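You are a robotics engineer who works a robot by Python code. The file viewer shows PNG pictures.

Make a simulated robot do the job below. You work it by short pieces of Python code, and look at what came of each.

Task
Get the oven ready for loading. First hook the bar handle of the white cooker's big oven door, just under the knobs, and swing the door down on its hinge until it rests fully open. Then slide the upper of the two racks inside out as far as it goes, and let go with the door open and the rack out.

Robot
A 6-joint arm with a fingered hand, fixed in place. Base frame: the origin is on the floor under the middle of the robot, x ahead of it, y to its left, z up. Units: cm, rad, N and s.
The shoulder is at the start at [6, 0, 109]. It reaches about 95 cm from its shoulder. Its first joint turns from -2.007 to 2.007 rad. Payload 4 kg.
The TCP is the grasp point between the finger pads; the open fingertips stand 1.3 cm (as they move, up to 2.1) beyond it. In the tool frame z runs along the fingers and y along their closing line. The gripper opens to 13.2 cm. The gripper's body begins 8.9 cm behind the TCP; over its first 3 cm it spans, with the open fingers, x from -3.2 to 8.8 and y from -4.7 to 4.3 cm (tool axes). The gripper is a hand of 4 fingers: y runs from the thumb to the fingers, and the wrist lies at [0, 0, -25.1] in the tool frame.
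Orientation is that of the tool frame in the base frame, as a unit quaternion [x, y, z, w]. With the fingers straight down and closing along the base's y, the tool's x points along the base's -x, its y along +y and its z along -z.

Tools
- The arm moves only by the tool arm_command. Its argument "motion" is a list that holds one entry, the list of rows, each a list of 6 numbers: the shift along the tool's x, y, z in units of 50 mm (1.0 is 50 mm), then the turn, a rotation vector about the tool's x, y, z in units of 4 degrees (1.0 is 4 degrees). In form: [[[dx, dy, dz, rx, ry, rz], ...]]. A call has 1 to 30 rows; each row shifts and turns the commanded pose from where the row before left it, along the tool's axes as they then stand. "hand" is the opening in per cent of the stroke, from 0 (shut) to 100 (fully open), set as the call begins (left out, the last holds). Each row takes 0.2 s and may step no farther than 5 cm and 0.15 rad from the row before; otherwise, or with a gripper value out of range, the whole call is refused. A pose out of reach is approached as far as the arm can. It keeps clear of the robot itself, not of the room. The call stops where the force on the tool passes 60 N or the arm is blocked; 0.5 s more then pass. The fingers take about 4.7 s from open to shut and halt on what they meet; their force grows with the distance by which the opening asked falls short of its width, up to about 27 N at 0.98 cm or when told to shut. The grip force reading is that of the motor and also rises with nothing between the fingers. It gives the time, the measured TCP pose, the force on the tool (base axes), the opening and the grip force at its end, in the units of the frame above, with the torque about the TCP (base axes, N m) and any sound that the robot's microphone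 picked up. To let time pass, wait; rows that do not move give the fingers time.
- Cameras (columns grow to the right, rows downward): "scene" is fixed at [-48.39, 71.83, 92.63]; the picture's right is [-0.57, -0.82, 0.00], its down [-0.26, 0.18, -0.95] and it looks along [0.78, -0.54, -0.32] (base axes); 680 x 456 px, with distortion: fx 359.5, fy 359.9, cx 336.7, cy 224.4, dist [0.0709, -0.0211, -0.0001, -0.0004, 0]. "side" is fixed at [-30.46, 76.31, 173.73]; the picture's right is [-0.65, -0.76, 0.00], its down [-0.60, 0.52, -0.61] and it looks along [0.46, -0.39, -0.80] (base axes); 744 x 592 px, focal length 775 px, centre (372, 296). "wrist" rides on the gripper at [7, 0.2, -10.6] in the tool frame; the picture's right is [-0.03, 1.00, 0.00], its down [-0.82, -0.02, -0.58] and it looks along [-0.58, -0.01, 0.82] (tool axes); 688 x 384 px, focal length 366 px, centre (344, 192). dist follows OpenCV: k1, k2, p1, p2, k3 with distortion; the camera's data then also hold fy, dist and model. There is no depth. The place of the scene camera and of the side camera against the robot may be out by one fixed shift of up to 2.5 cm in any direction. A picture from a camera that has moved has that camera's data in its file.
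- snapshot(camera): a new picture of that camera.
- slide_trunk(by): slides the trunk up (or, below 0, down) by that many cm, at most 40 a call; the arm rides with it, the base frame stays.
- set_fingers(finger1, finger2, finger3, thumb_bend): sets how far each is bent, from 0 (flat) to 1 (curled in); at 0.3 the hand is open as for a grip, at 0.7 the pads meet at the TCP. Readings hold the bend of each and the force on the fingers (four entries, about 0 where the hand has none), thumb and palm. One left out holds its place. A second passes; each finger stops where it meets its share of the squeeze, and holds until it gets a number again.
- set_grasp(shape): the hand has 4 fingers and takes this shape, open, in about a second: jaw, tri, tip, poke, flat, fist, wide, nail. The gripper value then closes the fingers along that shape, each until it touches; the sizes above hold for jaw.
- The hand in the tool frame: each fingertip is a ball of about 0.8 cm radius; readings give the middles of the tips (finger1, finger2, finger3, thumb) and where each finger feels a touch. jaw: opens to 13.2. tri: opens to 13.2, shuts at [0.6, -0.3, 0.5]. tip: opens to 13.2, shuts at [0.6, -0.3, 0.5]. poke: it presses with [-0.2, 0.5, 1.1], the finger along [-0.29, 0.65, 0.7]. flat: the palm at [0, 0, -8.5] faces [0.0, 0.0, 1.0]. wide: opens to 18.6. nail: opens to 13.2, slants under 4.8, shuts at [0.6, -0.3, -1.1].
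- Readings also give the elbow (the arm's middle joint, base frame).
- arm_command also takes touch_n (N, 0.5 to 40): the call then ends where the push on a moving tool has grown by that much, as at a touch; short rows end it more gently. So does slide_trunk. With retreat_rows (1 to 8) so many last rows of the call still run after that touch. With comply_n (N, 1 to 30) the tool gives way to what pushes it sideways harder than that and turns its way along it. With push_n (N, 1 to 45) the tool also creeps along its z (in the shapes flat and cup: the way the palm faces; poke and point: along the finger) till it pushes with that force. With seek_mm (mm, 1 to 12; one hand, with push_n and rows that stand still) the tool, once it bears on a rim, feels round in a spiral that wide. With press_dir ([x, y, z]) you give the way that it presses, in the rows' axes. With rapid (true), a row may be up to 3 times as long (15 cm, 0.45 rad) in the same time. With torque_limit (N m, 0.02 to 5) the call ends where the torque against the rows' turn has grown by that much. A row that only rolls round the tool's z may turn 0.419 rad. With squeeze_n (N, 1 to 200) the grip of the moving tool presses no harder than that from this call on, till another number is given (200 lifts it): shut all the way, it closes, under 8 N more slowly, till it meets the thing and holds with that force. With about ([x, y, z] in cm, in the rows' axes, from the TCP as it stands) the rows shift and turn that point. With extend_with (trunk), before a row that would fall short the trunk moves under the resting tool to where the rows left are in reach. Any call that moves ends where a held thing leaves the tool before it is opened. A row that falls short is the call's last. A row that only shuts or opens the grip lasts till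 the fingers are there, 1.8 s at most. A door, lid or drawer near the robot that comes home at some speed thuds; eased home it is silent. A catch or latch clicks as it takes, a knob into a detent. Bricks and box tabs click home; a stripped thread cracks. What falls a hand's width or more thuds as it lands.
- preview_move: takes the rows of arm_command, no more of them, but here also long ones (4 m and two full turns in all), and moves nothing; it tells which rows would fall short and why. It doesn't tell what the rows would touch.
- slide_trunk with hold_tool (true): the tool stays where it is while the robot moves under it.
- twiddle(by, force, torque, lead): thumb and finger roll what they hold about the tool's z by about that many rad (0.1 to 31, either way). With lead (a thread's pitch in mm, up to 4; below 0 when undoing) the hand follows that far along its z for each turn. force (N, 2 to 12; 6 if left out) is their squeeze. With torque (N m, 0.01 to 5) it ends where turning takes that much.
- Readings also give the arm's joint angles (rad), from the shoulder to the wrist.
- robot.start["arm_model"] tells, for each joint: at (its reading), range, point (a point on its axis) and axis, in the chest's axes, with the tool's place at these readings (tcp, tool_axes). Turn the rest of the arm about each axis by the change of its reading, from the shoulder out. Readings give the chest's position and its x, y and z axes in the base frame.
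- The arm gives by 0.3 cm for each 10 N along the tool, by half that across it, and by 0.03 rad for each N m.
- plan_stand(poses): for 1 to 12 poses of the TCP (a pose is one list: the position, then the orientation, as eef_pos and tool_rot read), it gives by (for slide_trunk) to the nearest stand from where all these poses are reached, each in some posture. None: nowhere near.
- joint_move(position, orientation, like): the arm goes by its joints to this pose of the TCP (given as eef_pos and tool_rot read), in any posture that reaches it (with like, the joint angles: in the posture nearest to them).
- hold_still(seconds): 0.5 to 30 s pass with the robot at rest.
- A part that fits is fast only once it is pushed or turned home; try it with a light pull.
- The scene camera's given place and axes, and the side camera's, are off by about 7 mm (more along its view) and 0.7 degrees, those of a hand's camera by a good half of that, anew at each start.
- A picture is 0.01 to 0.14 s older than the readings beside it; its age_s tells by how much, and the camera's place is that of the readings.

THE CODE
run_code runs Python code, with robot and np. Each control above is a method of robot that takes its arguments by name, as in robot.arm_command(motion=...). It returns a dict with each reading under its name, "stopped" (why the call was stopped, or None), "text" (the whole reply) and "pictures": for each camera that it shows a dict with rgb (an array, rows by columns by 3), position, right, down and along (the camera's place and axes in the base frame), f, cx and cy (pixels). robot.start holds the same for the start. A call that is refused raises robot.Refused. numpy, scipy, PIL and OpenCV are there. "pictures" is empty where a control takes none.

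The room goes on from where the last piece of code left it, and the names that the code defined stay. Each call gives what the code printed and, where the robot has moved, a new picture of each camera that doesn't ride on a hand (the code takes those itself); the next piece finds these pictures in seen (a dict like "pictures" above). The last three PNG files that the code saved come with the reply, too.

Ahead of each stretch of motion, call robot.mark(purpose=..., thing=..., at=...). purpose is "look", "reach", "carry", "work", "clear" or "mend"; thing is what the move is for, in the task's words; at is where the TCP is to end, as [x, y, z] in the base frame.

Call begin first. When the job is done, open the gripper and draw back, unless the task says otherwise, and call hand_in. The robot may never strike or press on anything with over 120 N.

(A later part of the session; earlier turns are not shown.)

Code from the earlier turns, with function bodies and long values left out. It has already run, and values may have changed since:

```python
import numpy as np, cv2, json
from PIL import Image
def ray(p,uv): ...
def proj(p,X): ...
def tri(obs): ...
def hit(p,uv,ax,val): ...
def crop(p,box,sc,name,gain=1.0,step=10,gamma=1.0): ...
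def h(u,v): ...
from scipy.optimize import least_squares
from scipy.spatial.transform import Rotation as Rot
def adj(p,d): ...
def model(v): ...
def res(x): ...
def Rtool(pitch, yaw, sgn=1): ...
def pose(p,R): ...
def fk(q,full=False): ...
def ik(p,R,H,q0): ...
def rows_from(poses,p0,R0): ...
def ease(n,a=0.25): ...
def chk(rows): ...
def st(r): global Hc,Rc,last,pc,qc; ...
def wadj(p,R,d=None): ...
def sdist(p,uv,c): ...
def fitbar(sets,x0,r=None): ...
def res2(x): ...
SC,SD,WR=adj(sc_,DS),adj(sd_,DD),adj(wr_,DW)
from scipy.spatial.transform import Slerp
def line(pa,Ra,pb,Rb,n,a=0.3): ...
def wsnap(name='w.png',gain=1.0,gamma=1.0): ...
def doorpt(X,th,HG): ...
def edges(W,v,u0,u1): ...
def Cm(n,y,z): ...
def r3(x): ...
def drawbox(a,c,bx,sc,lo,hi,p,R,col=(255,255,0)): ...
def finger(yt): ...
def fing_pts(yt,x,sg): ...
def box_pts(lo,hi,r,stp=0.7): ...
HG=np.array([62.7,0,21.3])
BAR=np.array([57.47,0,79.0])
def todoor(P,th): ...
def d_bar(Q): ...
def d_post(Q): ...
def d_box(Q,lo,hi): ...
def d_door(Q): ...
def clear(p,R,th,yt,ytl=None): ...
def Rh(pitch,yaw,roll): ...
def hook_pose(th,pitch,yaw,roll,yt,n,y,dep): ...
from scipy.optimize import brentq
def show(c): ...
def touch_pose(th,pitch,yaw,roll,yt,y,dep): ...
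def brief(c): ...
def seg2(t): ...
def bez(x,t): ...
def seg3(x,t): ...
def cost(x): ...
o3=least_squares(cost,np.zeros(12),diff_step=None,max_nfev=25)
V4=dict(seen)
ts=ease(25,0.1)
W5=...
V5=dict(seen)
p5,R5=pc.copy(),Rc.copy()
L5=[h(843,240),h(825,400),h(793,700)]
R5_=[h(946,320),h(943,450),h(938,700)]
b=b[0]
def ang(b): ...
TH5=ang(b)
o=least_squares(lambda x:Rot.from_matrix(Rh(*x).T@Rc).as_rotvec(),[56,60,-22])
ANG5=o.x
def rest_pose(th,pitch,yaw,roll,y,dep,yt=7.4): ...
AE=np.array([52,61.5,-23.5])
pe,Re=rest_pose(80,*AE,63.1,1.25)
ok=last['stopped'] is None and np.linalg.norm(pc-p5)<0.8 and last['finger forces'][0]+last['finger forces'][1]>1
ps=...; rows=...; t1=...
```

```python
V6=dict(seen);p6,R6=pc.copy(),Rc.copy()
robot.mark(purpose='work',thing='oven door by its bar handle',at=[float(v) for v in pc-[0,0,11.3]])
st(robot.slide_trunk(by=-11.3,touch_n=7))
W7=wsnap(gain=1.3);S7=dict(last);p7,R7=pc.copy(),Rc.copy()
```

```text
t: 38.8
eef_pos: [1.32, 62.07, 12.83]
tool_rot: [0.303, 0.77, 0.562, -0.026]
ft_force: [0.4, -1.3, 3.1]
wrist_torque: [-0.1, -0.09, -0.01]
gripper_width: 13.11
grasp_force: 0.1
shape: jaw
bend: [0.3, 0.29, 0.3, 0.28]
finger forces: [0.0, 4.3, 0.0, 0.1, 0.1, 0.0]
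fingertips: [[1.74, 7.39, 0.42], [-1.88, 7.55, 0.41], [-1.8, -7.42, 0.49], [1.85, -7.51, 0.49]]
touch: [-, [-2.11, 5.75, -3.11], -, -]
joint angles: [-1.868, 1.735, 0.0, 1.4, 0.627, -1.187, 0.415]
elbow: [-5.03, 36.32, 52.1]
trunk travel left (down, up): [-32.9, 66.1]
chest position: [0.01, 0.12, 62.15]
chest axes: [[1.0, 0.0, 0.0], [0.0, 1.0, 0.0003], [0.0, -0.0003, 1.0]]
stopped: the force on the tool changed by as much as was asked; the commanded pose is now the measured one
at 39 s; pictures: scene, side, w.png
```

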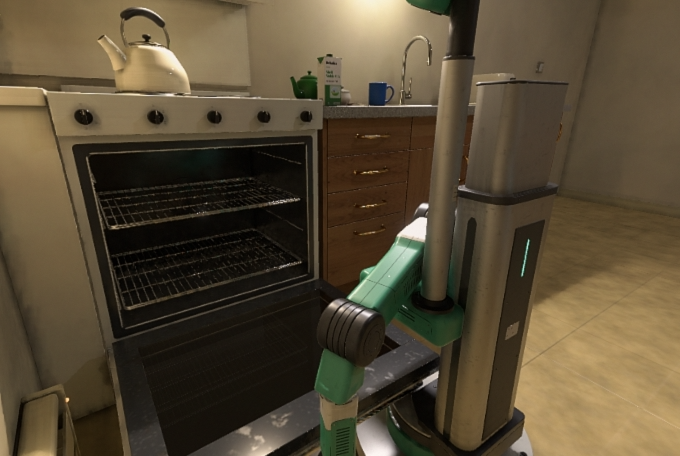

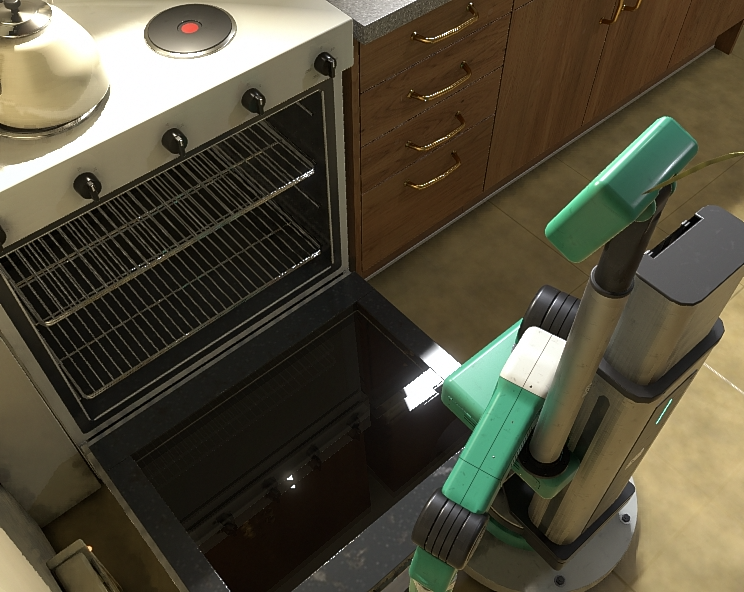

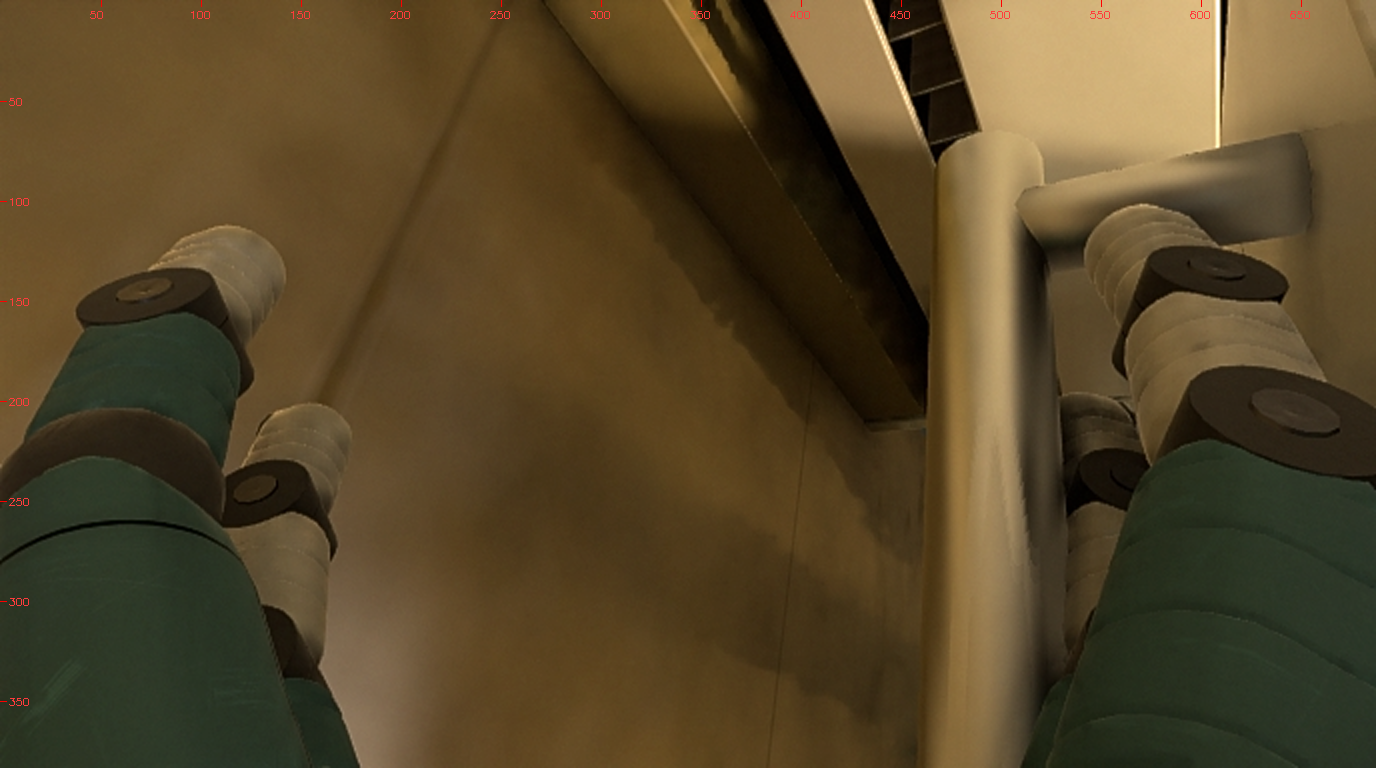

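```python
V7=dict(seen)
L7=[h(934,200),h(929,350),h(920,700)];R7_=[h(1050,300),h(1056,380),h(1068,600)]
b=fitbar([(W7,L7,R7_)],[5,17],1.08);print(b);b=b[0];TH7=ang(b);print(TH7,np.linalg.norm(b-HG[[0,2]]))
print(brief(clear(pc,Rc,TH7,7.4)))
crop(seen['scene'],(340,320,470,456),7,'a.png',gain=1.6,gamma=0.8)
avg=lambda nm:dict(rgb=np.mean([V[nm]['rgb'] for V in (V4,V5,V6,V7)],0).astype(np.uint8))
crop(avg('scene'),(80,135,320,325),6,'b.png',gain=1.5,gamma=0.7)
crop(avg('side'),(0,80,360,430),4,'c.png',gain=1.2,gamma=0.8,step=20)
```

```text
(array([ 4.89, 17.31]), array([-0.04,  0.  ,  0.04,  0.02,  0.02, -0.04]))
88.76903944874668 57.947529714389034
f1 [0.7 0.9 0.9] f2 [-0.5  2.5  2.2] low 4.9 body [ 0.7 11.3  1.5 11. ] ang 4 dep 1.7 J1 1.87 wz 22.1
at 39 s; pictures: a.png, b.png, c.png
```

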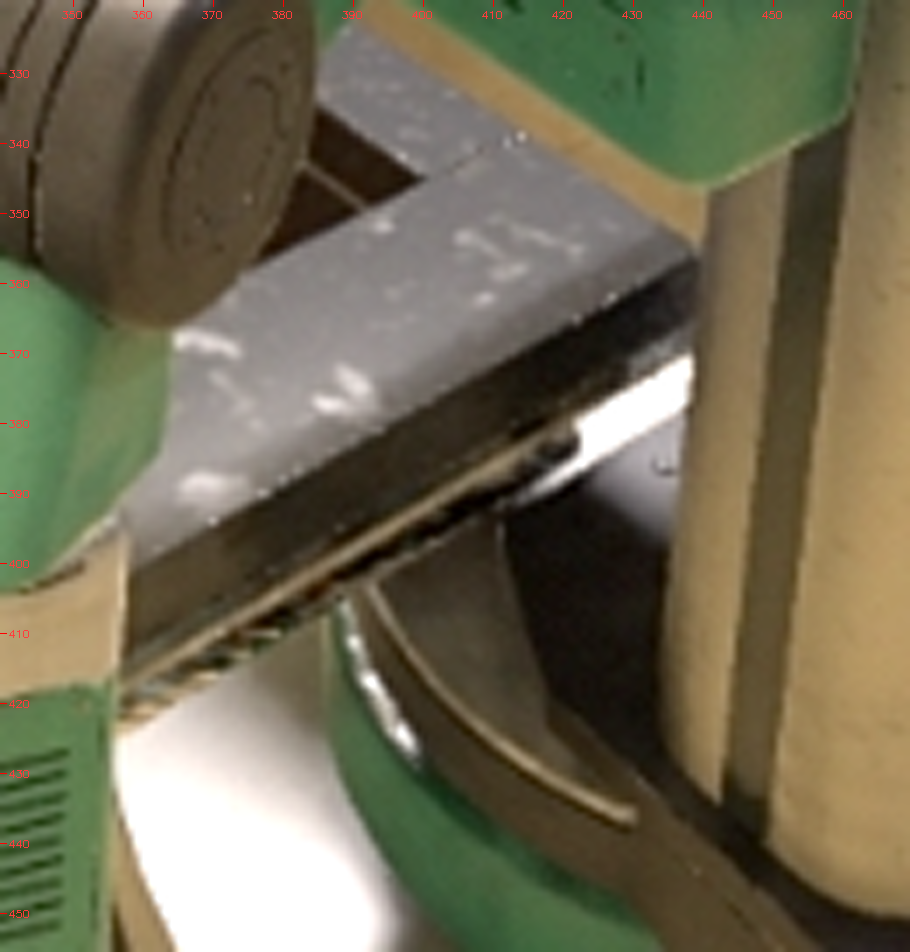

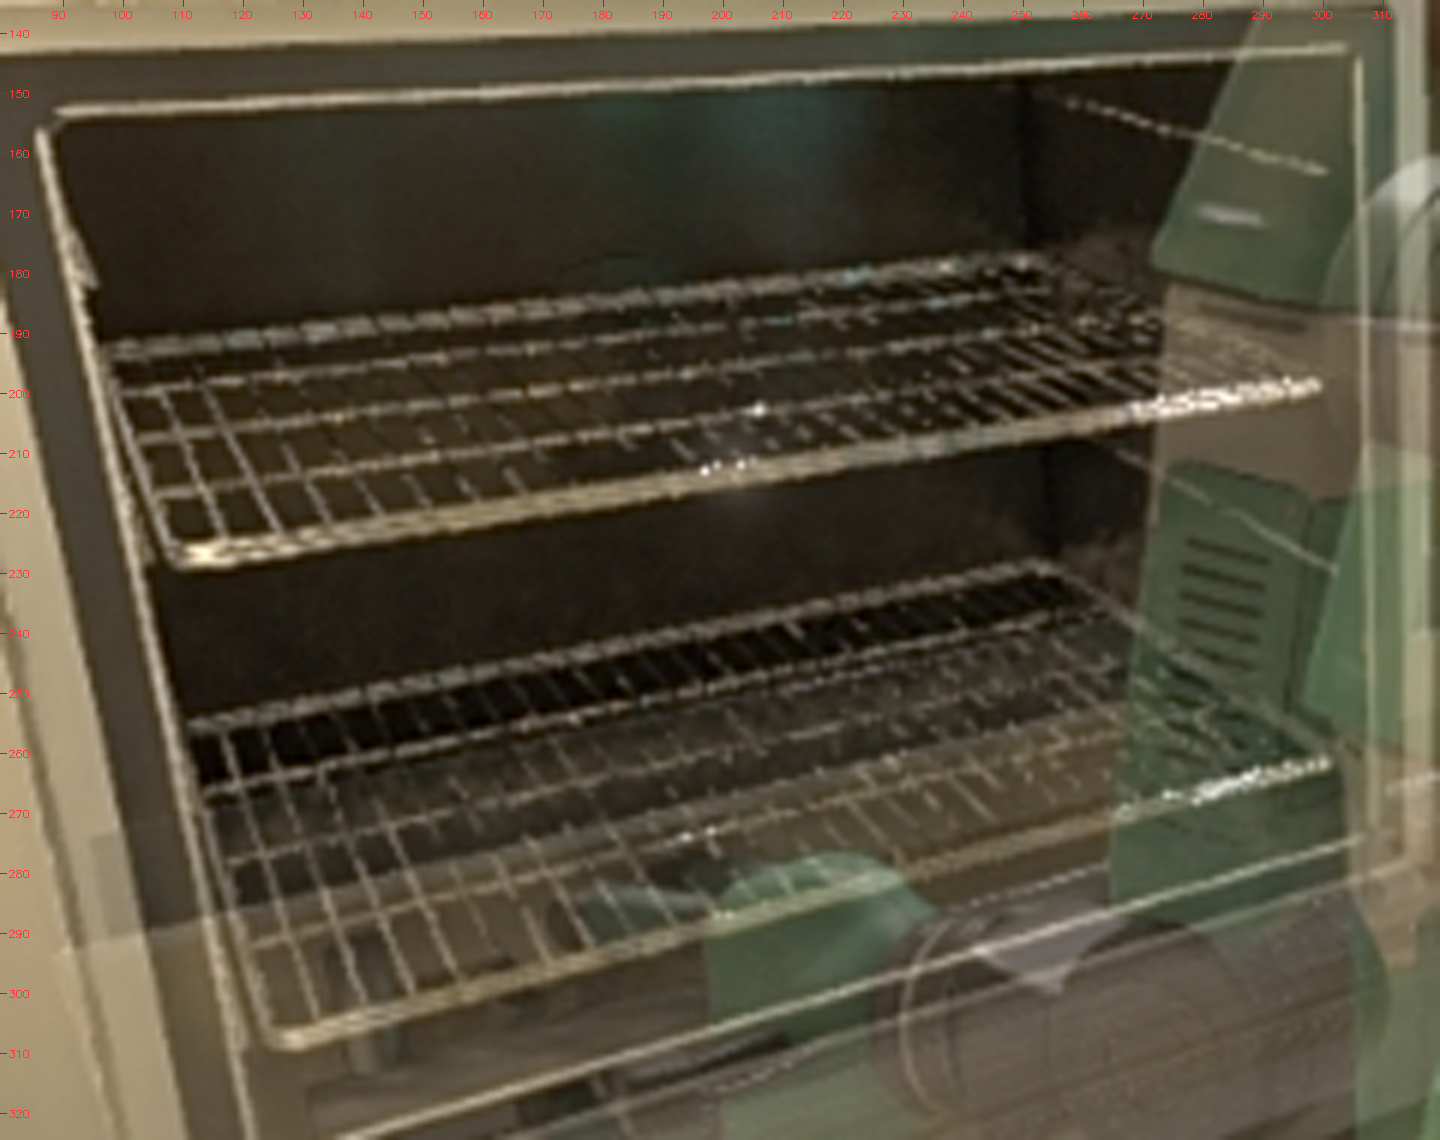

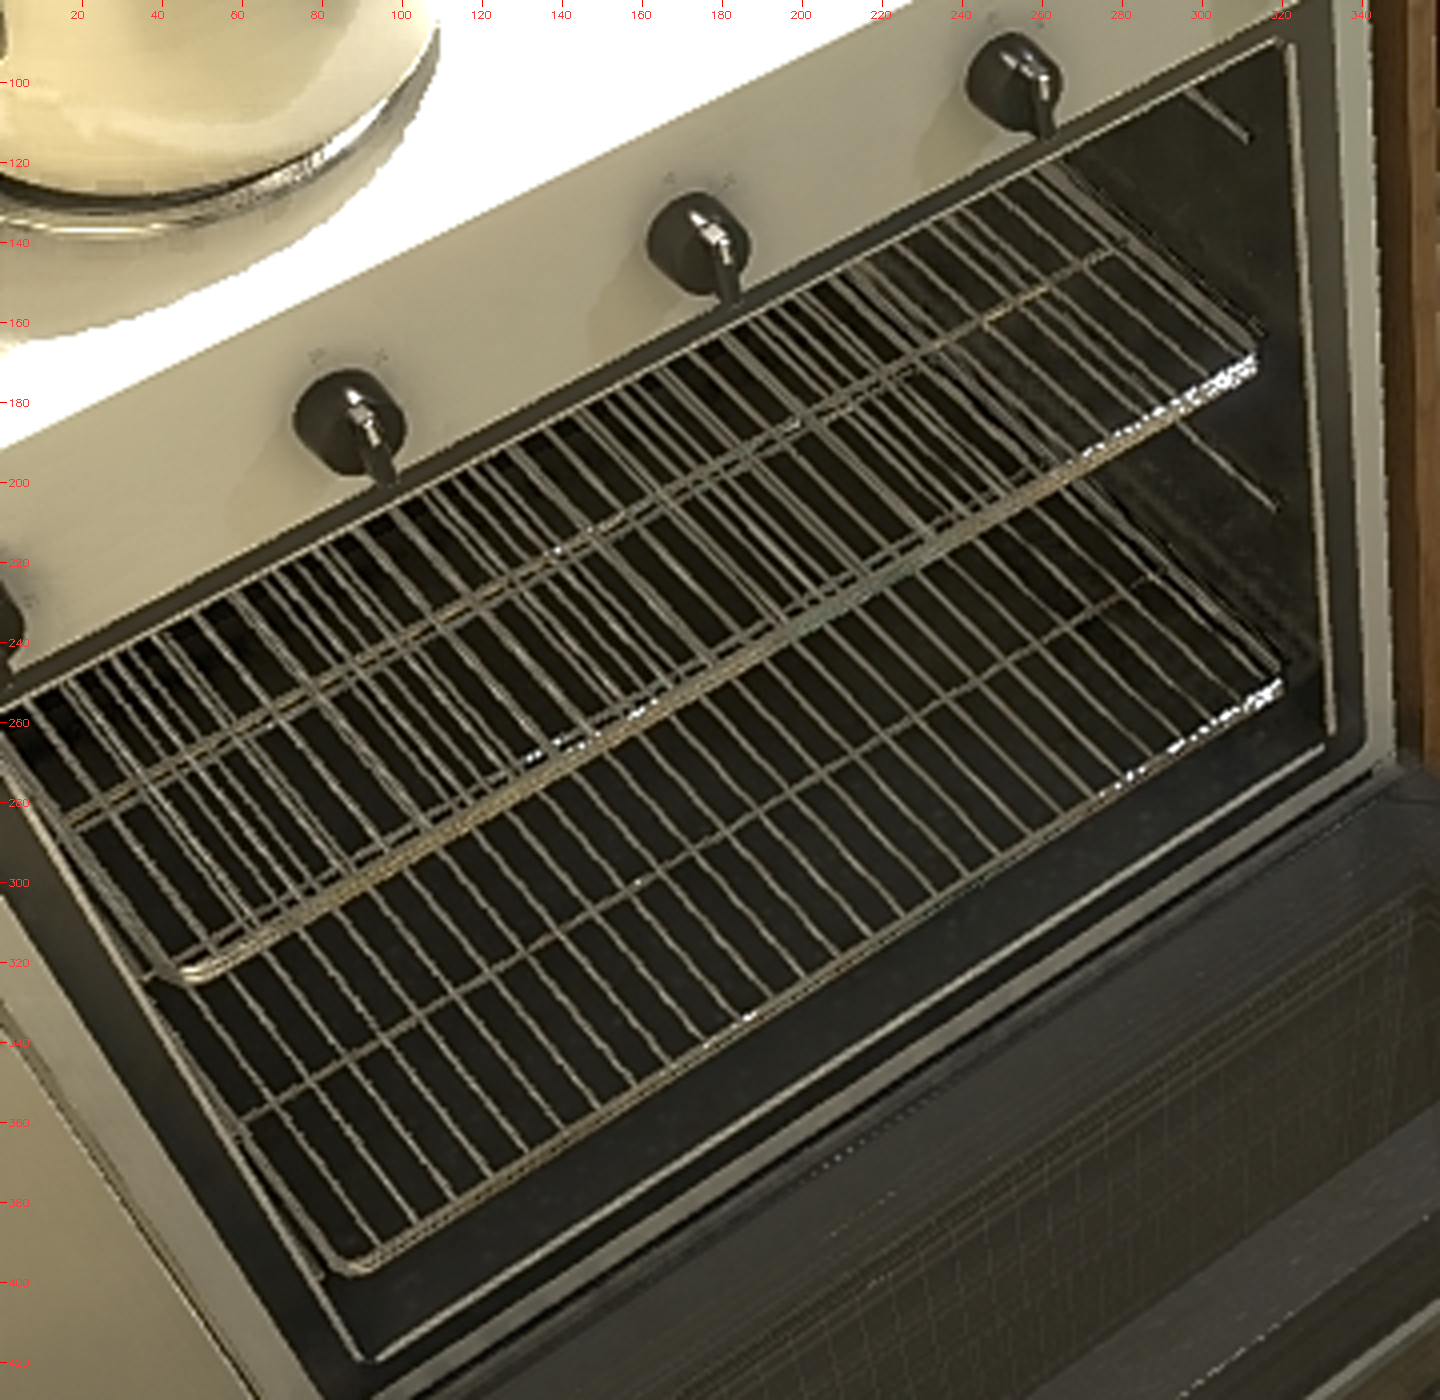

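```python
print('upper L',tri([(SC,(109.5,227.3)),(SD,(45,324))]));print('upper R',tri([(SC,(300,198.5)),(SD,(314.5,169.5))]))
print('lower L',tri([(SC,(126,308.3)),(SD,(87.5,398))]));print('lower R',tri([(SC,(301.5,261.3)),(SD,(320.5,250.5))]))
print('cross L',tri([(SC,(104.7,217.5)),(SD,(18,286))]))
print('seal TR',tri([(SC,(305.5,142.5)),(SD,(321,88.5))]),'seal BL',tri([(SC,(123.5,328)),(SD,(91.5,420.5))]))
zr=tri([(SC,(109.5,227.3)),(SD,(45,324))])[0][2]
print('back R',hit(SC,(252,177.5),1,7))
rgb=np.mean([V['side']['rgb'] for V in (V4,V5,V6,V7)],0).astype(np.float32)
xs=np.arange(64,84,0.05);ys=np.arange(72,2,-0.05)
G=np.array([[x,y,zr] for x in xs[::-1] for y in ys]);uv=proj(SD,G).reshape(len(xs),len(ys),2).astype(np.float32)
top=cv2.remap(rgb,uv[...,0],uv[...,1],cv2.INTER_CUBIC);a=np.clip(top*1.5,0,255).astype(np.uint8)
for y in range(5,72,5): cv2.putText(a,str(y),(int((72-y)*20)-8,395),0,0.4,(255,0,0),1);cv2.line(a,(int((72-y)*20),370),(int((72-y)*20),382),(255,0,0))
for x in range(66,84,2): cv2.putText(a,str(x),(0,int((84-x)*20)+4),0,0.4,(255,0,0),1)
Image.fromarray(a).save('a.png')
prof=top[int((84-77)*20):int((84-71)*20)].mean((0,2));from scipy.signal import find_peaks
print(ys[find_peaks(prof,prominence=10)[0]].round(1))
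k=(ys<65)&(ys>9);pr=prof[k]-prof[k].mean()
for per in np.arange(2.0,2.9,0.05):
    c=(pr*np.exp(2j*np.pi*(ys[k]-37)/per)).mean();print(round(per,2),round(abs(c),1),round(37+np.angle(c)/2/np.pi*per,2),end=' | ')
```

```text
upper L (array([68.52, 67.73, 57.37]), [0.15, 0.15])
upper R (array([68.52,  5.76, 57.17]), [0.03, 0.03])
lower L (array([68.12, 67.89, 30.99]), [0.01, 0.01])
lower R (array([68.49,  5.96, 30.66]), [0.01, 0.01])
cross L (array([79.79, 67.88, 57.44]), [0.38, 0.38])
seal TR (array([66.88,  3.74, 78.34]), [0.05, 0.05]) seal BL (array([66.49, 69.56, 25.49]), [0.04, 0.04])
back R [113.28   7.    58.03]
[69.2 68.1 67.7 65.8 64.1 63.6 62.3 61.4 60.5 59.2 58.7 57.  55.2 54.8
 53.4 52.6 51.6 50.4 49.8 48.3 46.1 44.4 43.8 42.6 41.6 40.9 39.5 37.3
 35.5 35.  33.7 32.9 32.  30.7 30.1 28.5 26.6 24.8 24.1 23.1 21.9 21.3
 19.7 18.5 17.5 16.4 15.3 13.1 12.1 11.   8.8  6.6  5.3  4.6]
2.0 0.6 37.11 | 2.05 0.7 36.28 | 2.1 0.6 38.04 | 2.15 4.5 37.29 | 2.2 7.5 37.22 | 2.25 4.3 37.13 | 2.3 0.9 36.46 | 2.35 1.2 35.99 | 2.4 0.5 37.5 | 2.45 0.7 37.11 | 2.5 0.5 36.35 | 2.55 0.6 35.97 | 2.6 0.5 37.61 | 2.65 1.1 37.41 | 2.7 0.6 37.45 | 2.75 0.8 35.7 | 2.8 1.8 35.7 | 2.85 2.0 35.63 |
at 39 s; pictures: a.png
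```

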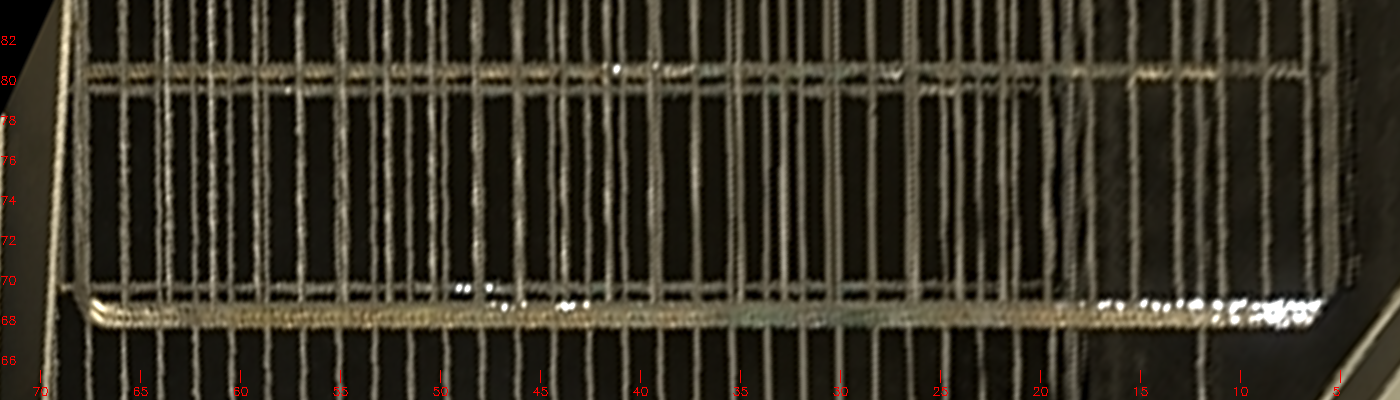

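```python
sm=lambda u:(lambda v:v*v*(3-2*v))(np.clip(u,0,1))
w7=pc-25.1*Rc[:,2];print(w7)
def relp(t):
    a=sm(t/0.55);b=sm((t-0.38)/0.62)
    w=w7+np.array([-1.0,2.6,0])*a**2+np.array([0,0,0.7])*sm(t/0.15)+np.array([0,0,21.5])*b+np.array([2.0,-1.0,0])*b**3
    R=Rot.from_rotvec([np.radians(12)*b,0,0]).as_matrix()@Rot.from_rotvec([0,0,np.radians(21)*a]).as_matrix()@R7
    return w+25.1*R[:,2],R
psA=[relp(t) for t in np.arange(1,23)/22];q=qc
for p,R in psA:
    q,e=ik(p,R,Hc,q);print(p.round(1),brief(clear(p,R,TH7,7.4))[:90],q[[0,1,4,5,6]].round(2))
rowsA=rows_from(psA,pc,Rc);print(chk(rowsA),robot.preview_move(motion=[rowsA])['text'])
Rk=Rtool(3,0);pk=np.array([68.4,38.3,57.3])+1.3*Rk[:,2];ppre=pk-10*Rk[:,2]+[0,0,1.0]
pa,Ra=psA[-1];wa=pa-25.1*Ra[:,2];wb=ppre-25.1*Rk[:,2];sl=Slerp([0,1],Rot.from_matrix([Ra,Rk]));psB=[]
for t in ease(26,0.25):
    t=min(t,1);u=1-(1-t)**1.35;R=sl(u).as_matrix();w=wa+(wb-wa)*np.array([t**1.3,u,u]);psB.append((w+25.1*R[:,2],R))
for p,R in psB[::3]:
    q,e=ik(p,R,Hc,q);print(p.round(1),round(min(v[2] for k,v in clear(p,R,TH7,7.4).items() if k in('f1','f2','f3','th','body')),1),q.round(2))
print(chk(rows_from(psB,pa,Ra)))
print(robot.preview_move(motion=[rows_from(psA[1::2]+psB[1::2]+[(pk,Rk),(pk-[20,0,0],Rk),(pk-[42,0,0],Rk)],pc,Rc)])['text'])
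```

```text
[-6.2140938  39.97812731 22.06019998]
[ 1.2 62.1 13. ] f1 [0.9 0.9 0.7] f2 [-0.3  2.3  2. ] low 5.0 body [ 0.9 11.3  1.4 11.2] ang 8 dep 1.5 J1 1 [-1.87  1.73  0.62 -1.19  0.42]
[ 0.7 62.3 13.3] f1 [1.5 1.1 0.4] f2 [-0.2  1.9  1.7] low 5.3 body [ 1.3 11.3  1.2 11.5] ang 32 dep 1.0 J1  [-1.87  1.72  0.6  -1.19  0.42]
[ 0.  62.5 13.5] f1 [2.1 1.5 0.4] f2 [-0.2  1.4  1.5] low 5.5 body [ 1.7 11.4  1.2 11.7] ang 11 dep 0.3 J1  [-1.87  1.72  0.57 -1.19  0.42]
[-0.8 62.8 13.5] f1 [2.8 2.2 0.5] f2 [-0.2  0.9  1.5] low 5.6 body [ 2.1 11.3  1.4 11.7] ang -21 dep -0.6 J [-1.87  1.72  0.53 -1.19  0.42]
[-1.9 63.2 13.5] f1 [3.8 3.3 1.1] f2 [0.4 0.9 1.5] low 5.6 body [ 2.6 11.1  1.6 11.7] ang -47 dep -1.7 J1 1 [-1.87  1.72  0.49 -1.18  0.41]
[-3.  63.7 13.5] f1 [4.9 4.5 2. ] f2 [1.4 1.5 1.6] low 5.6 body [ 3.3 10.9  1.9 11.7] ang -62 dep -2.9 J1 1 [-1.87  1.72  0.45 -1.17  0.41]
[-4.2 64.2 13.5] f1 [6.1 5.8 3.1] f2 [2.6 2.6 1.9] low 5.6 body [ 3.9 10.6  2.1 11.7] ang -70 dep -4.2 J1 1 [-1.87  1.72  0.41 -1.16  0.41]
[-5.4 64.7 13.5] f1 [7.3 7.1 4.3] f2 [3.8 3.8 2.4] low 5.6 body [ 4.6 10.5  2.3 11.7] ang -75 dep -5.5 J1 1 [-1.87  1.72  0.37 -1.14  0.4 ]
[-6.4 65.1 13.7] f1 [8.4 8.3 5.3] f2 [4.9 5.  2.9] low 5.7 body [ 5.2 10.5  2.4 11.9] ang -76 dep -6.6 J1 1 [-1.87  1.72  0.33 -1.13  0.4 ]
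[-7.3 65.6 14.6] f1 [9.7 9.3 6.1] f2 [6.1 5.9 3.2] low 6.6 body [ 5.7 10.5  2.6 12.7] ang -71 dep -7.6 J1 1 [-1.87  1.7   0.3  -1.13  0.4 ]
[-7.9 66.  16.1] f1 [10.9  9.9  6.8] f2 [7.3 6.6 3.4] low 8.1 body [ 6.3 10.5  2.7 14.1] ang -64 dep -8.3 J [-1.87  1.67  0.28 -1.14  0.4 ]
[-8.1 66.2 18.2] f1 [12.2 10.2  7. ] f2 [8.7 6.9 3.7] low 8.4 body [ 7.  10.5  2.8 16. ] ang -54 dep -8.6 J [-1.87  1.63  0.27 -1.16  0.4 ]
[-8.1 66.4 20.6] f1 [13.7 10.2  7.2] f2 [10.3  6.9  3.7] low 7.5 body [ 7.9 10.5  3.  18.3] ang -45 dep -8. [-1.87  1.57  0.27 -1.19  0.4 ]
[-8.  66.5 23.4] f1 [15.6 10.2  8. ] f2 [12.3  6.9  4.4] low 7.2 body [ 9.1 10.5  3.3 20.8] ang -44 dep -8. [-1.87  1.52  0.27 -1.22  0.4 ]
[-7.9 66.6 26.2] f1 [17.5 10.2  9.5] f2 [14.3  6.8  6.2] low 7.2 body [10.9 10.4  3.7 23.4] ang -37 dep -8. [-1.87  1.46  0.26 -1.25  0.4 ]
[-7.7 66.7 29.2] f1 [19.5 10.  11.2] f2 [16.5  6.7  7.9] low 7.2 body [12.8 10.4  4.7 26.1] ang -32 dep -8. [-1.86  1.4   0.26 -1.27  0.4 ]
[-7.4 66.7 32. ] f1 [21.6  9.8 13. ] f2 [18.7  6.5  9.9] low 7.7 body [14.6 10.3  6.2 28.7] ang -27 dep -8. [-1.86  1.34  0.26 -1.29  0.4 ]
[-7.1 66.6 34.5] f1 [23.5  9.6 14.8] f2 [20.8  6.2 12. ] low 8.3 body [16.3 10.2  8.1 31.1] ang -24 dep -7. [-1.85  1.28  0.25 -1.31  0.4 ]
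[-6.8 66.5 36.8] f1 [25.2  9.3 16.4] f2 [22.6  6.  13.8] low 8.7 body [17.8 10.1  9.2 33.1] ang -21 dep -7. [-1.85  1.24  0.24 -1.32  0.4 ]
[-6.4 66.4 38.5] f1 [26.5  9.  17.7] f2 [24.   5.7 15.3] low 9.1 body [19.  10.1 10.3 34.8] ang -19 dep -7. [-1.84  1.2   0.24 -1.33  0.4 ]
[-6.2 66.3 39.7] f1 [27.4  8.8 18.6] f2 [25.   5.5 16.3] low 9.5 body [19.8 10.  11.1 35.8] ang -18 dep -7. [-1.84  1.18  0.23 -1.34  0.4 ]
[-6.1 66.3 40.1] f1 [27.8  8.7 19. ] f2 [25.3  5.4 16.6] low 9.7 body [20.1 10.  11.3 36.2] ang -18 dep -7. [-1.83  1.17  0.23 -1.34  0.4 ]
(22, np.float64(2.92), np.float64(0.045)) every row is in reach
fingertips at the last pose, as now bent (base frame): [[-4.7, 68.1, 47.3], [-1.4, 67.9, 46.0], [-7.3, 65.6, 32.5], [-10.7, 65.7, 33.9]]
[-5.4 66.3 40.2] 9.2 [-1.83  1.16  0.    1.91  0.25 -1.34  0.39]
[-0.3 65.6 41.2] 6.9 [-1.8   1.12  0.    1.96  0.37 -1.32  0.34]
[ 9.5 63.3 43.4] 8.7 [-1.72  1.05  0.    2.03  0.56 -1.32  0.26]
[20.7 59.1 46.2] 11.8 [-1.59  0.97  0.    2.1   0.72 -1.32  0.16]
[31.1 53.9 49.4] 15.3 [-1.45  0.9   0.    2.13  0.84 -1.32  0.05]
[40.4 48.4 52.7] 18.7 [-1.29  0.85  0.    2.11  0.93 -1.32 -0.07]
[48.8 43.3 55.7] 22.0 [-1.13  0.82  0.    2.05  0.99 -1.31 -0.2 ]
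[55.5 39.7 57.9] 24.4 [-1.    0.82  0.    1.95  1.01 -1.29 -0.31]
[59.2 38.4 58.7] 25.3 [-0.94  0.83  0.    1.87  1.   -1.27 -0.37]
(26, np.float64(4.12), np.float64(0.097))
every row is in reach
fingertips at the last pose, as now bent (base frame): [[28.8, 40.1, 64.4], [28.7, 36.5, 64.5], [28.0, 36.5, 49.6], [28.0, 40.1, 49.5]]
at 39 s; pictures: scene, side
```

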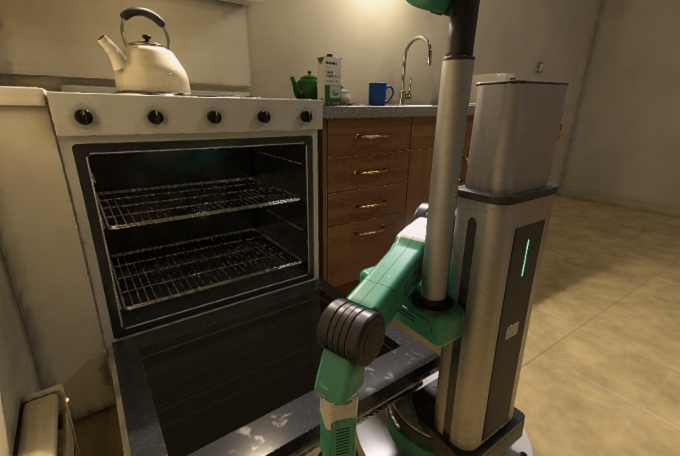

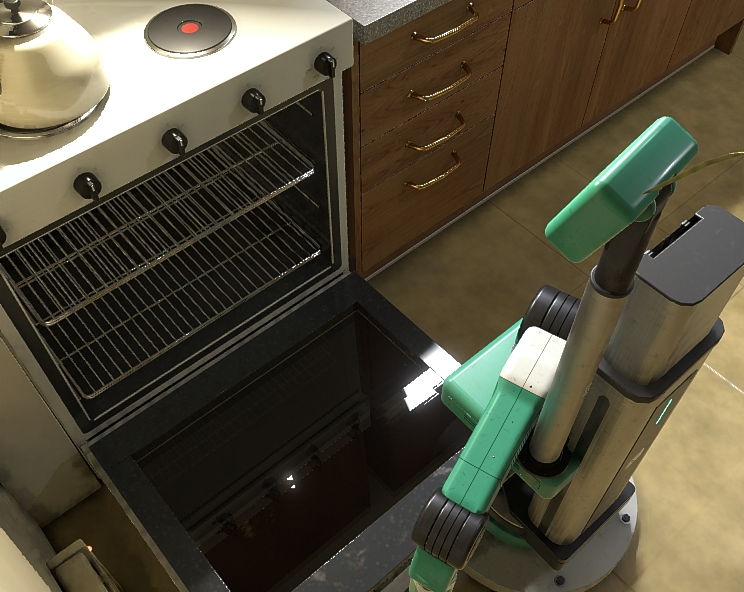

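```python
def relp(t):
    a=sm(t/0.55);b=sm((t-0.38)/0.62)
    w=w7+np.array([-1.0,2.6,0])*a**2+np.array([0,0,0.6])*sm(t/0.12)+np.array([0,0,0.5])*sm(t/0.25)+np.array([0,0,21.1])*b+np.array([2.0,-1.0,0])*b**3
    R=Rot.from_rotvec([np.radians(12)*b,0,0]).as_matrix()@Rot.from_rotvec([0,0,np.radians(21)*a]).as_matrix()@R7
    return w+25.1*R[:,2],R
psA=[relp(t) for t in np.arange(1,23)/22]
robot.mark(purpose='clear',thing='bar handle of the oven door',at=[float(v) for v in psA[-1][0]])
st(robot.arm_command(motion=[rows_from(psA,pc,Rc)]))
if last['stopped'] is None and np.linalg.norm(last['ft_force'])<3 and max(last['finger forces'])<0.6 and np.linalg.norm(pc-psA[-1][0])<1.2:
    robot.mark(purpose='reach',thing='upper rack',at=[float(v) for v in pk])
    st(robot.arm_command(motion=[rows_from(psB,pc,Rc)],hand=30))
W8=wsnap(gain=1.5,gamma=0.8);S8=dict(last);p8,R8=pc.copy(),Rc.copy()
```

```text
t: 43.7
eef_pos: [-6.01, 66.23, 40.11]
tool_rot: [0.142, 0.751, 0.627, -0.147]
ft_force: [1.0, -0.2, 0.9]
wrist_torque: [-0.05, -0.01, 0.03]
gripper_width: 13.06
grasp_force: 0.0
shape: jaw
bend: [0.3, 0.3, 0.3, 0.31]
finger forces: [0.1, 0.1, 0.0, 0.1, 0.0, 0.0]
fingertips: [[1.74, 7.39, 0.42], [-1.79, 7.24, 0.51], [-1.8, -7.42, 0.49], [1.8, -7.43, 0.55]]
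joint angles: [-1.831, 1.168, 0.0, 1.908, 0.222, -1.339, 0.401]
elbow: [-3.64, 36.34, 73.87]
joints allow a turn about the tool's z of: [2.618, -3.316]
trunk travel left (down, up): [-32.9, 66.1]
chest position: [0.01, 0.13, 62.16]
chest axes: [[1.0, 0.0, 0.0], [0.0, 1.0, 0.0001], [0.0, -0.0001, 1.0]]
t: 49.3
eef_pos: [59.38, 37.85, 58.66]
tool_rot: [0.515, 0.511, 0.485, 0.488]
ft_force: [-0.4, 0.5, 0.6]
wrist_torque: [0.03, -0.01, -0.02]
gripper_width: 3.9
grasp_force: 0.0
shape: jaw
bend: [0.58, 0.58, 0.58, 0.58]
finger forces: [0.0, 0.0, 0.0, 0.0, 0.0, 0.0]
fingertips: [[1.73, 2.76, 0.52], [-1.84, 2.74, 0.53], [-1.83, -2.63, 0.51], [1.81, -2.85, 0.51]]
joint angles: [-0.93, 0.834, 0.0, 1.868, 1.004, -1.265, -0.365]
elbow: [24.81, 24.92, 85.54]
joints allow a turn about the tool's z of: [3.316, -2.618]
trunk travel left (down, up): [-32.9, 66.1]
chest position: [0.01, 0.13, 62.16]
chest axes: [[1.0, 0.0, 0.0], [0.0, 1.0, 0.0], [0.0, 0.0, 1.0]]
at 49 s; pictures: scene, side, w.png
```

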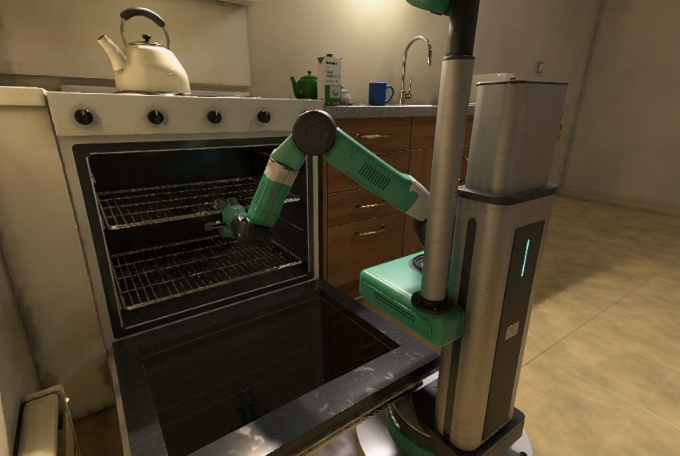

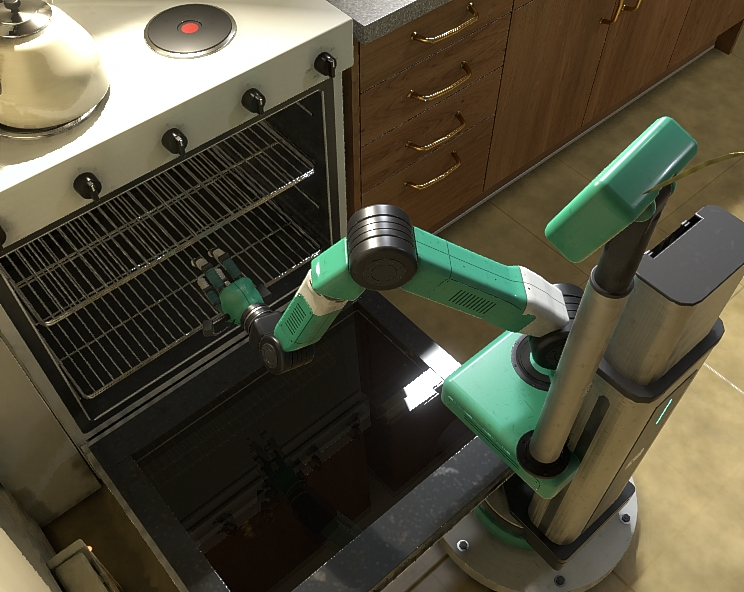

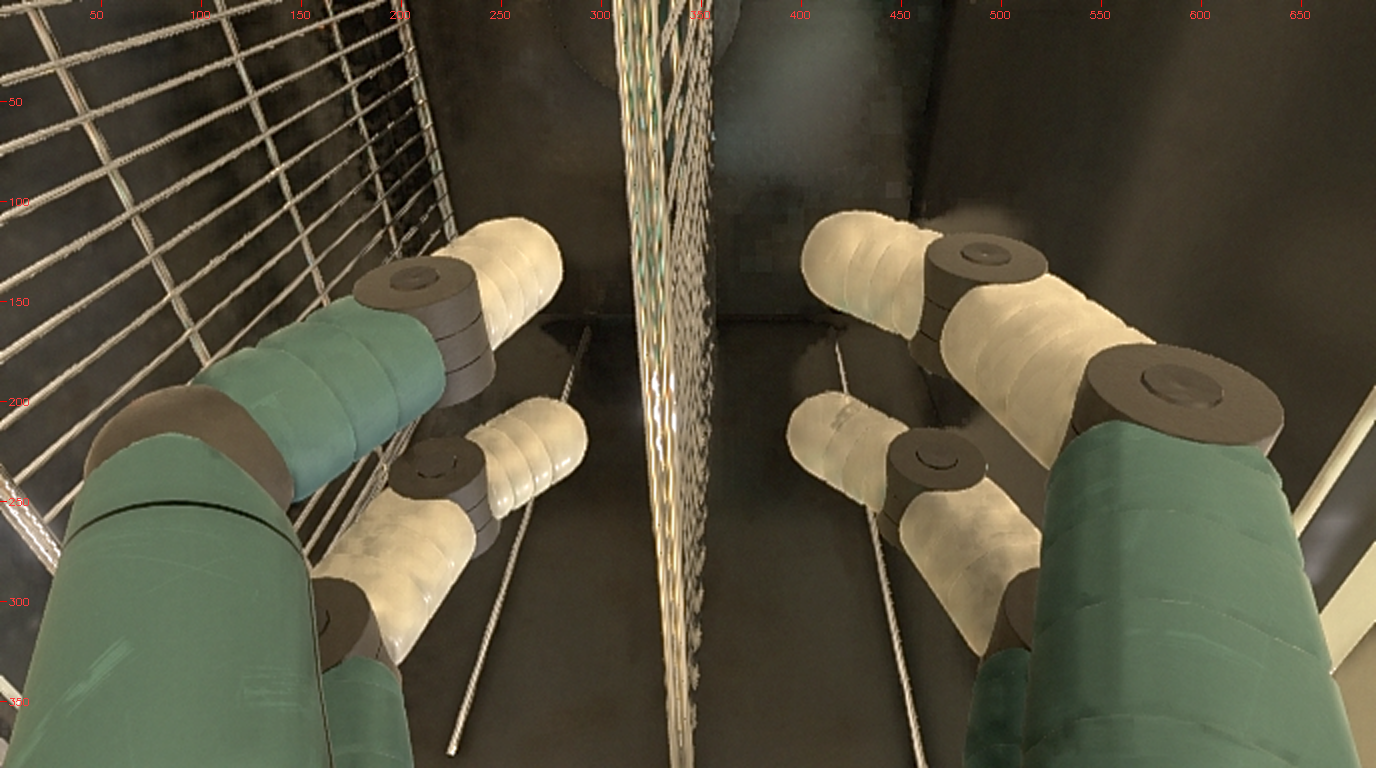

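```python
V8=dict(seen)
for uv in [h(617,20),h(657,20),h(637,300),h(669,300),h(662,640),h(687,640)]: print(hit(W8,uv,0,68.4))
print('back',hit(W8,h(712,100),0,113))
tp=pc+np.array(last['fingertips'])@Rc.T;print(proj(SD,tp).round(1),proj(SC,tp).round(1))
bx=(160,215,270,325);a=crop(seen['side'],bx,9,None,gain=1.5)
for u in (proj(SD,tp)-bx[:2]+0.5)*9: cv2.circle(a,(int(u[0]),int(u[1])),38,(255,0,0),1)
Image.fromarray(a).save('a.png')
bx=(180,180,260,250);a=crop(seen['scene'],bx,12,None,gain=2,gamma=0.8)
for u in (proj(SC,tp)-bx[:2]+0.5)*12: cv2.circle(a,(int(u[0]),int(u[1])),30,(255,0,0),1)
Image.fromarray(a).save('b.png')
crop(W8,(290,0,380,100),9,'c.png')
print('lower cross',[hit(W8,u,2,30.85) for u in [h(40,10),h(205,360)]],'lower front',hit(W8,h(30,525),2,30.85))
```

```text
[68.4  42.13 56.72]
[68.4  42.11 57.68]
[68.4  34.49 56.71]
[68.4  34.49 57.67]
[68.4  17.85 56.71]
[68.4 17.9 57.8]
back [113.    29.16  57.88]
[[197.4 260.1]
 [213.5 250.7]
 [218.9 269.5]
 [203.1 279.8]] [[217.7 205.9]
 [229.1 204.3]
 [230.9 220.6]
 [219.6 223.3]]
lower cross [array([81.36, 40.93, 30.85]), array([81.15, 23.73, 30.85])] lower front [68.89 23.66 30.85]
at 49 s; pictures: a.png, b.png, c.png
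```

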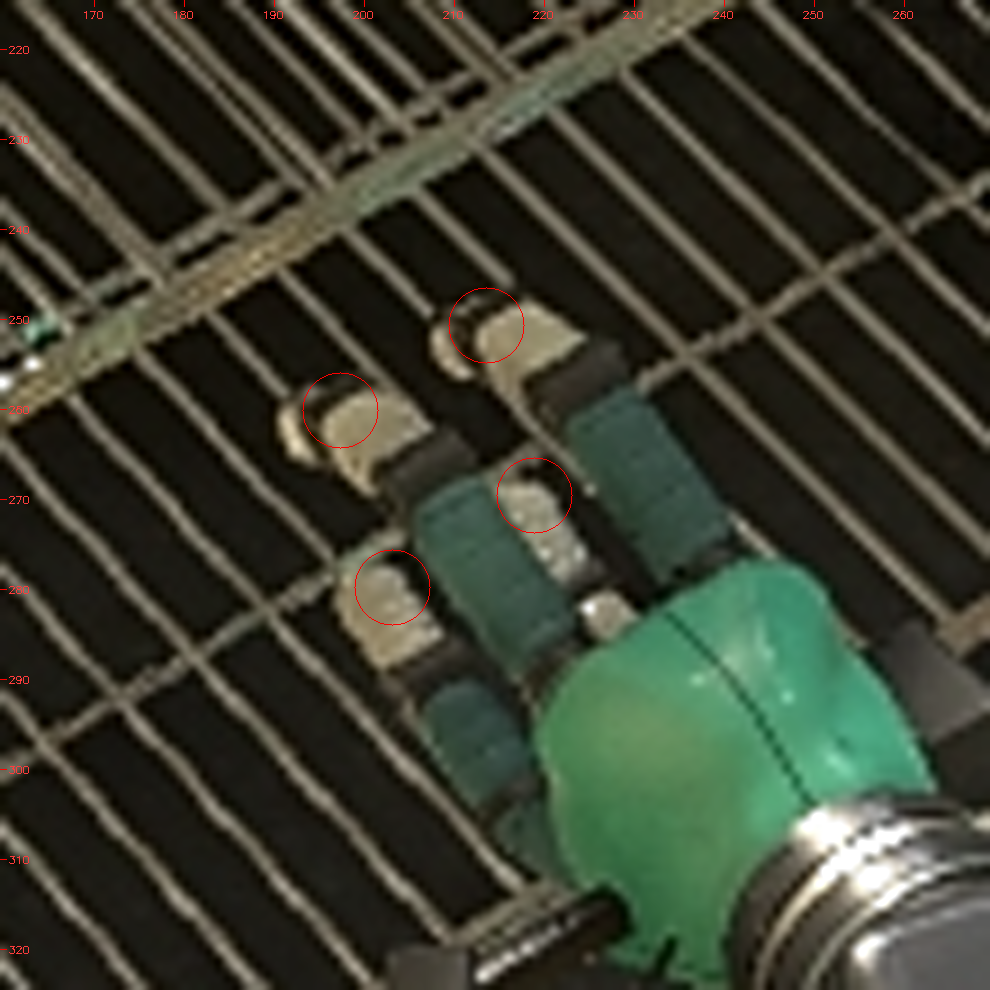

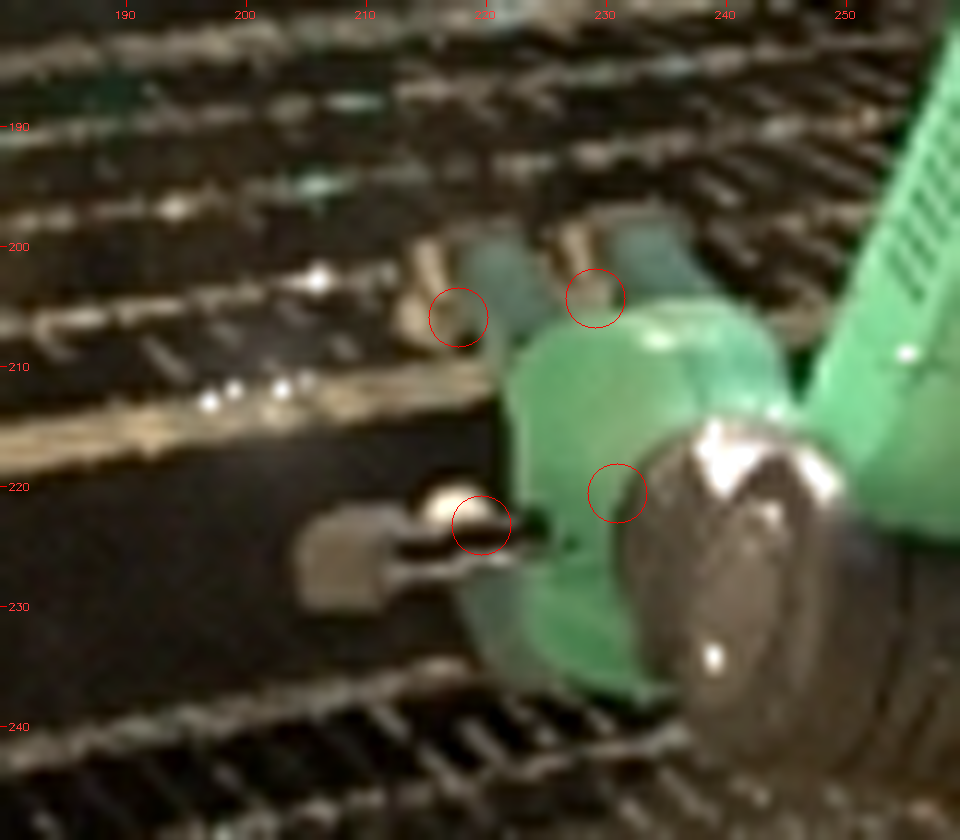

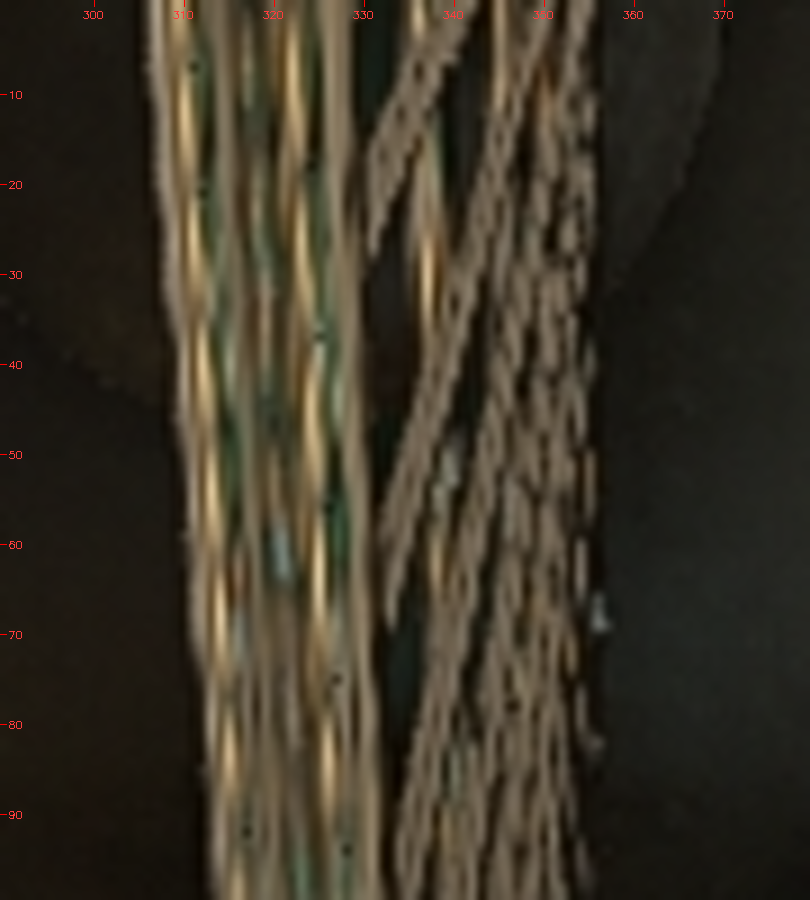

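```python
Rk=Rtool(1,0);pk=np.array([70.1,38.7,57.3])
robot.mark(purpose='reach',thing='upper rack',at=[float(v) for v in pk])
ps=line(pc,Rc,pk,Rk,9);ts=ease(9,0.3)
ps=[(np.r_[p[0],(pc+(pk-pc)*sm(t/0.75))[1:]],R) for (p,R),t in zip(ps,ts)]
st(robot.arm_command(motion=[rows_from(ps,pc,Rc)],hand=24))
if last['stopped'] is None and np.linalg.norm(last['ft_force'])<4:
    st(robot.arm_command(motion=[[[0]*6]*2],hand=0))
W9=wsnap(gain=1.5,gamma=0.8);S9=dict(last);p9,R9=pc.copy(),Rc.copy()
```

```text
t: 51.5
eef_pos: [70.26, 38.73, 57.26]
tool_rot: [0.504, 0.503, 0.495, 0.497]
ft_force: [-0.6, 0.9, -1.2]
wrist_torque: [0.0, 0.01, -0.01]
gripper_width: 3.19
grasp_force: 0.2
shape: jaw
bend: [0.61, 0.6, 0.6, 0.6]
finger forces: [0.0, 0.0, 0.1, 0.0, 0.0, 0.0]
fingertips: [[1.71, 2.3, 0.5], [-1.81, 2.45, 0.51], [-1.85, -2.36, 0.53], [1.86, -2.38, 0.47]]
joint angles: [-0.782, 1.0, 0.0, 1.529, 0.89, -1.136, -0.464]
elbow: [31.05, 24.29, 80.39]
joints allow a turn about the tool's z of: [3.316, -2.443]
trunk travel left (down, up): [-32.9, 66.1]
chest position: [0.01, 0.13, 62.16]
chest axes: [[1.0, 0.0, 0.0], [0.0, 1.0, 0.0], [0.0, 0.0, 1.0]]
t: 53.3
eef_pos: [70.31, 38.74, 57.24]
tool_rot: [0.504, 0.504, 0.496, 0.497]
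ft_force: [1.6, -0.1, -0.7]
mean force: [0.12, -0.07, 0.15]
wrist_torque: [-0.05, 0.0, 0.08]
gripper_width: 0.34
grasp_force: 27.5
shape: jaw
bend: [0.7, 0.7, 0.7, 0.69]
finger forces: [24.6, 24.1, 23.8, 0.1, 25.5, 0.1]
fingertips: [[1.79, 0.93, 0.51], [-1.81, 0.89, 0.59], [-1.85, -0.8, 0.43], [1.83, -0.82, 0.36]]
touch: [[1.83, 0.6, 0.54], [-1.78, 0.51, 0.44], [-1.79, -0.29, 0.47], [1.91, -0.33, 0.4]]
joint angles: [-0.78, 1.0, 0.0, 1.529, 0.888, -1.136, -0.463]
elbow: [31.05, 24.29, 80.39]
joints allow a turn about the tool's z of: [3.316, -2.443]
trunk travel left (down, up): [-32.9, 66.1]
chest position: [0.02, 0.13, 62.16]
chest axes: [[1.0, 0.0, -0.0001], [0.0, 1.0, 0.0], [0.0001, 0.0, 1.0]]
at 53 s; pictures: scene, side, w.png
```

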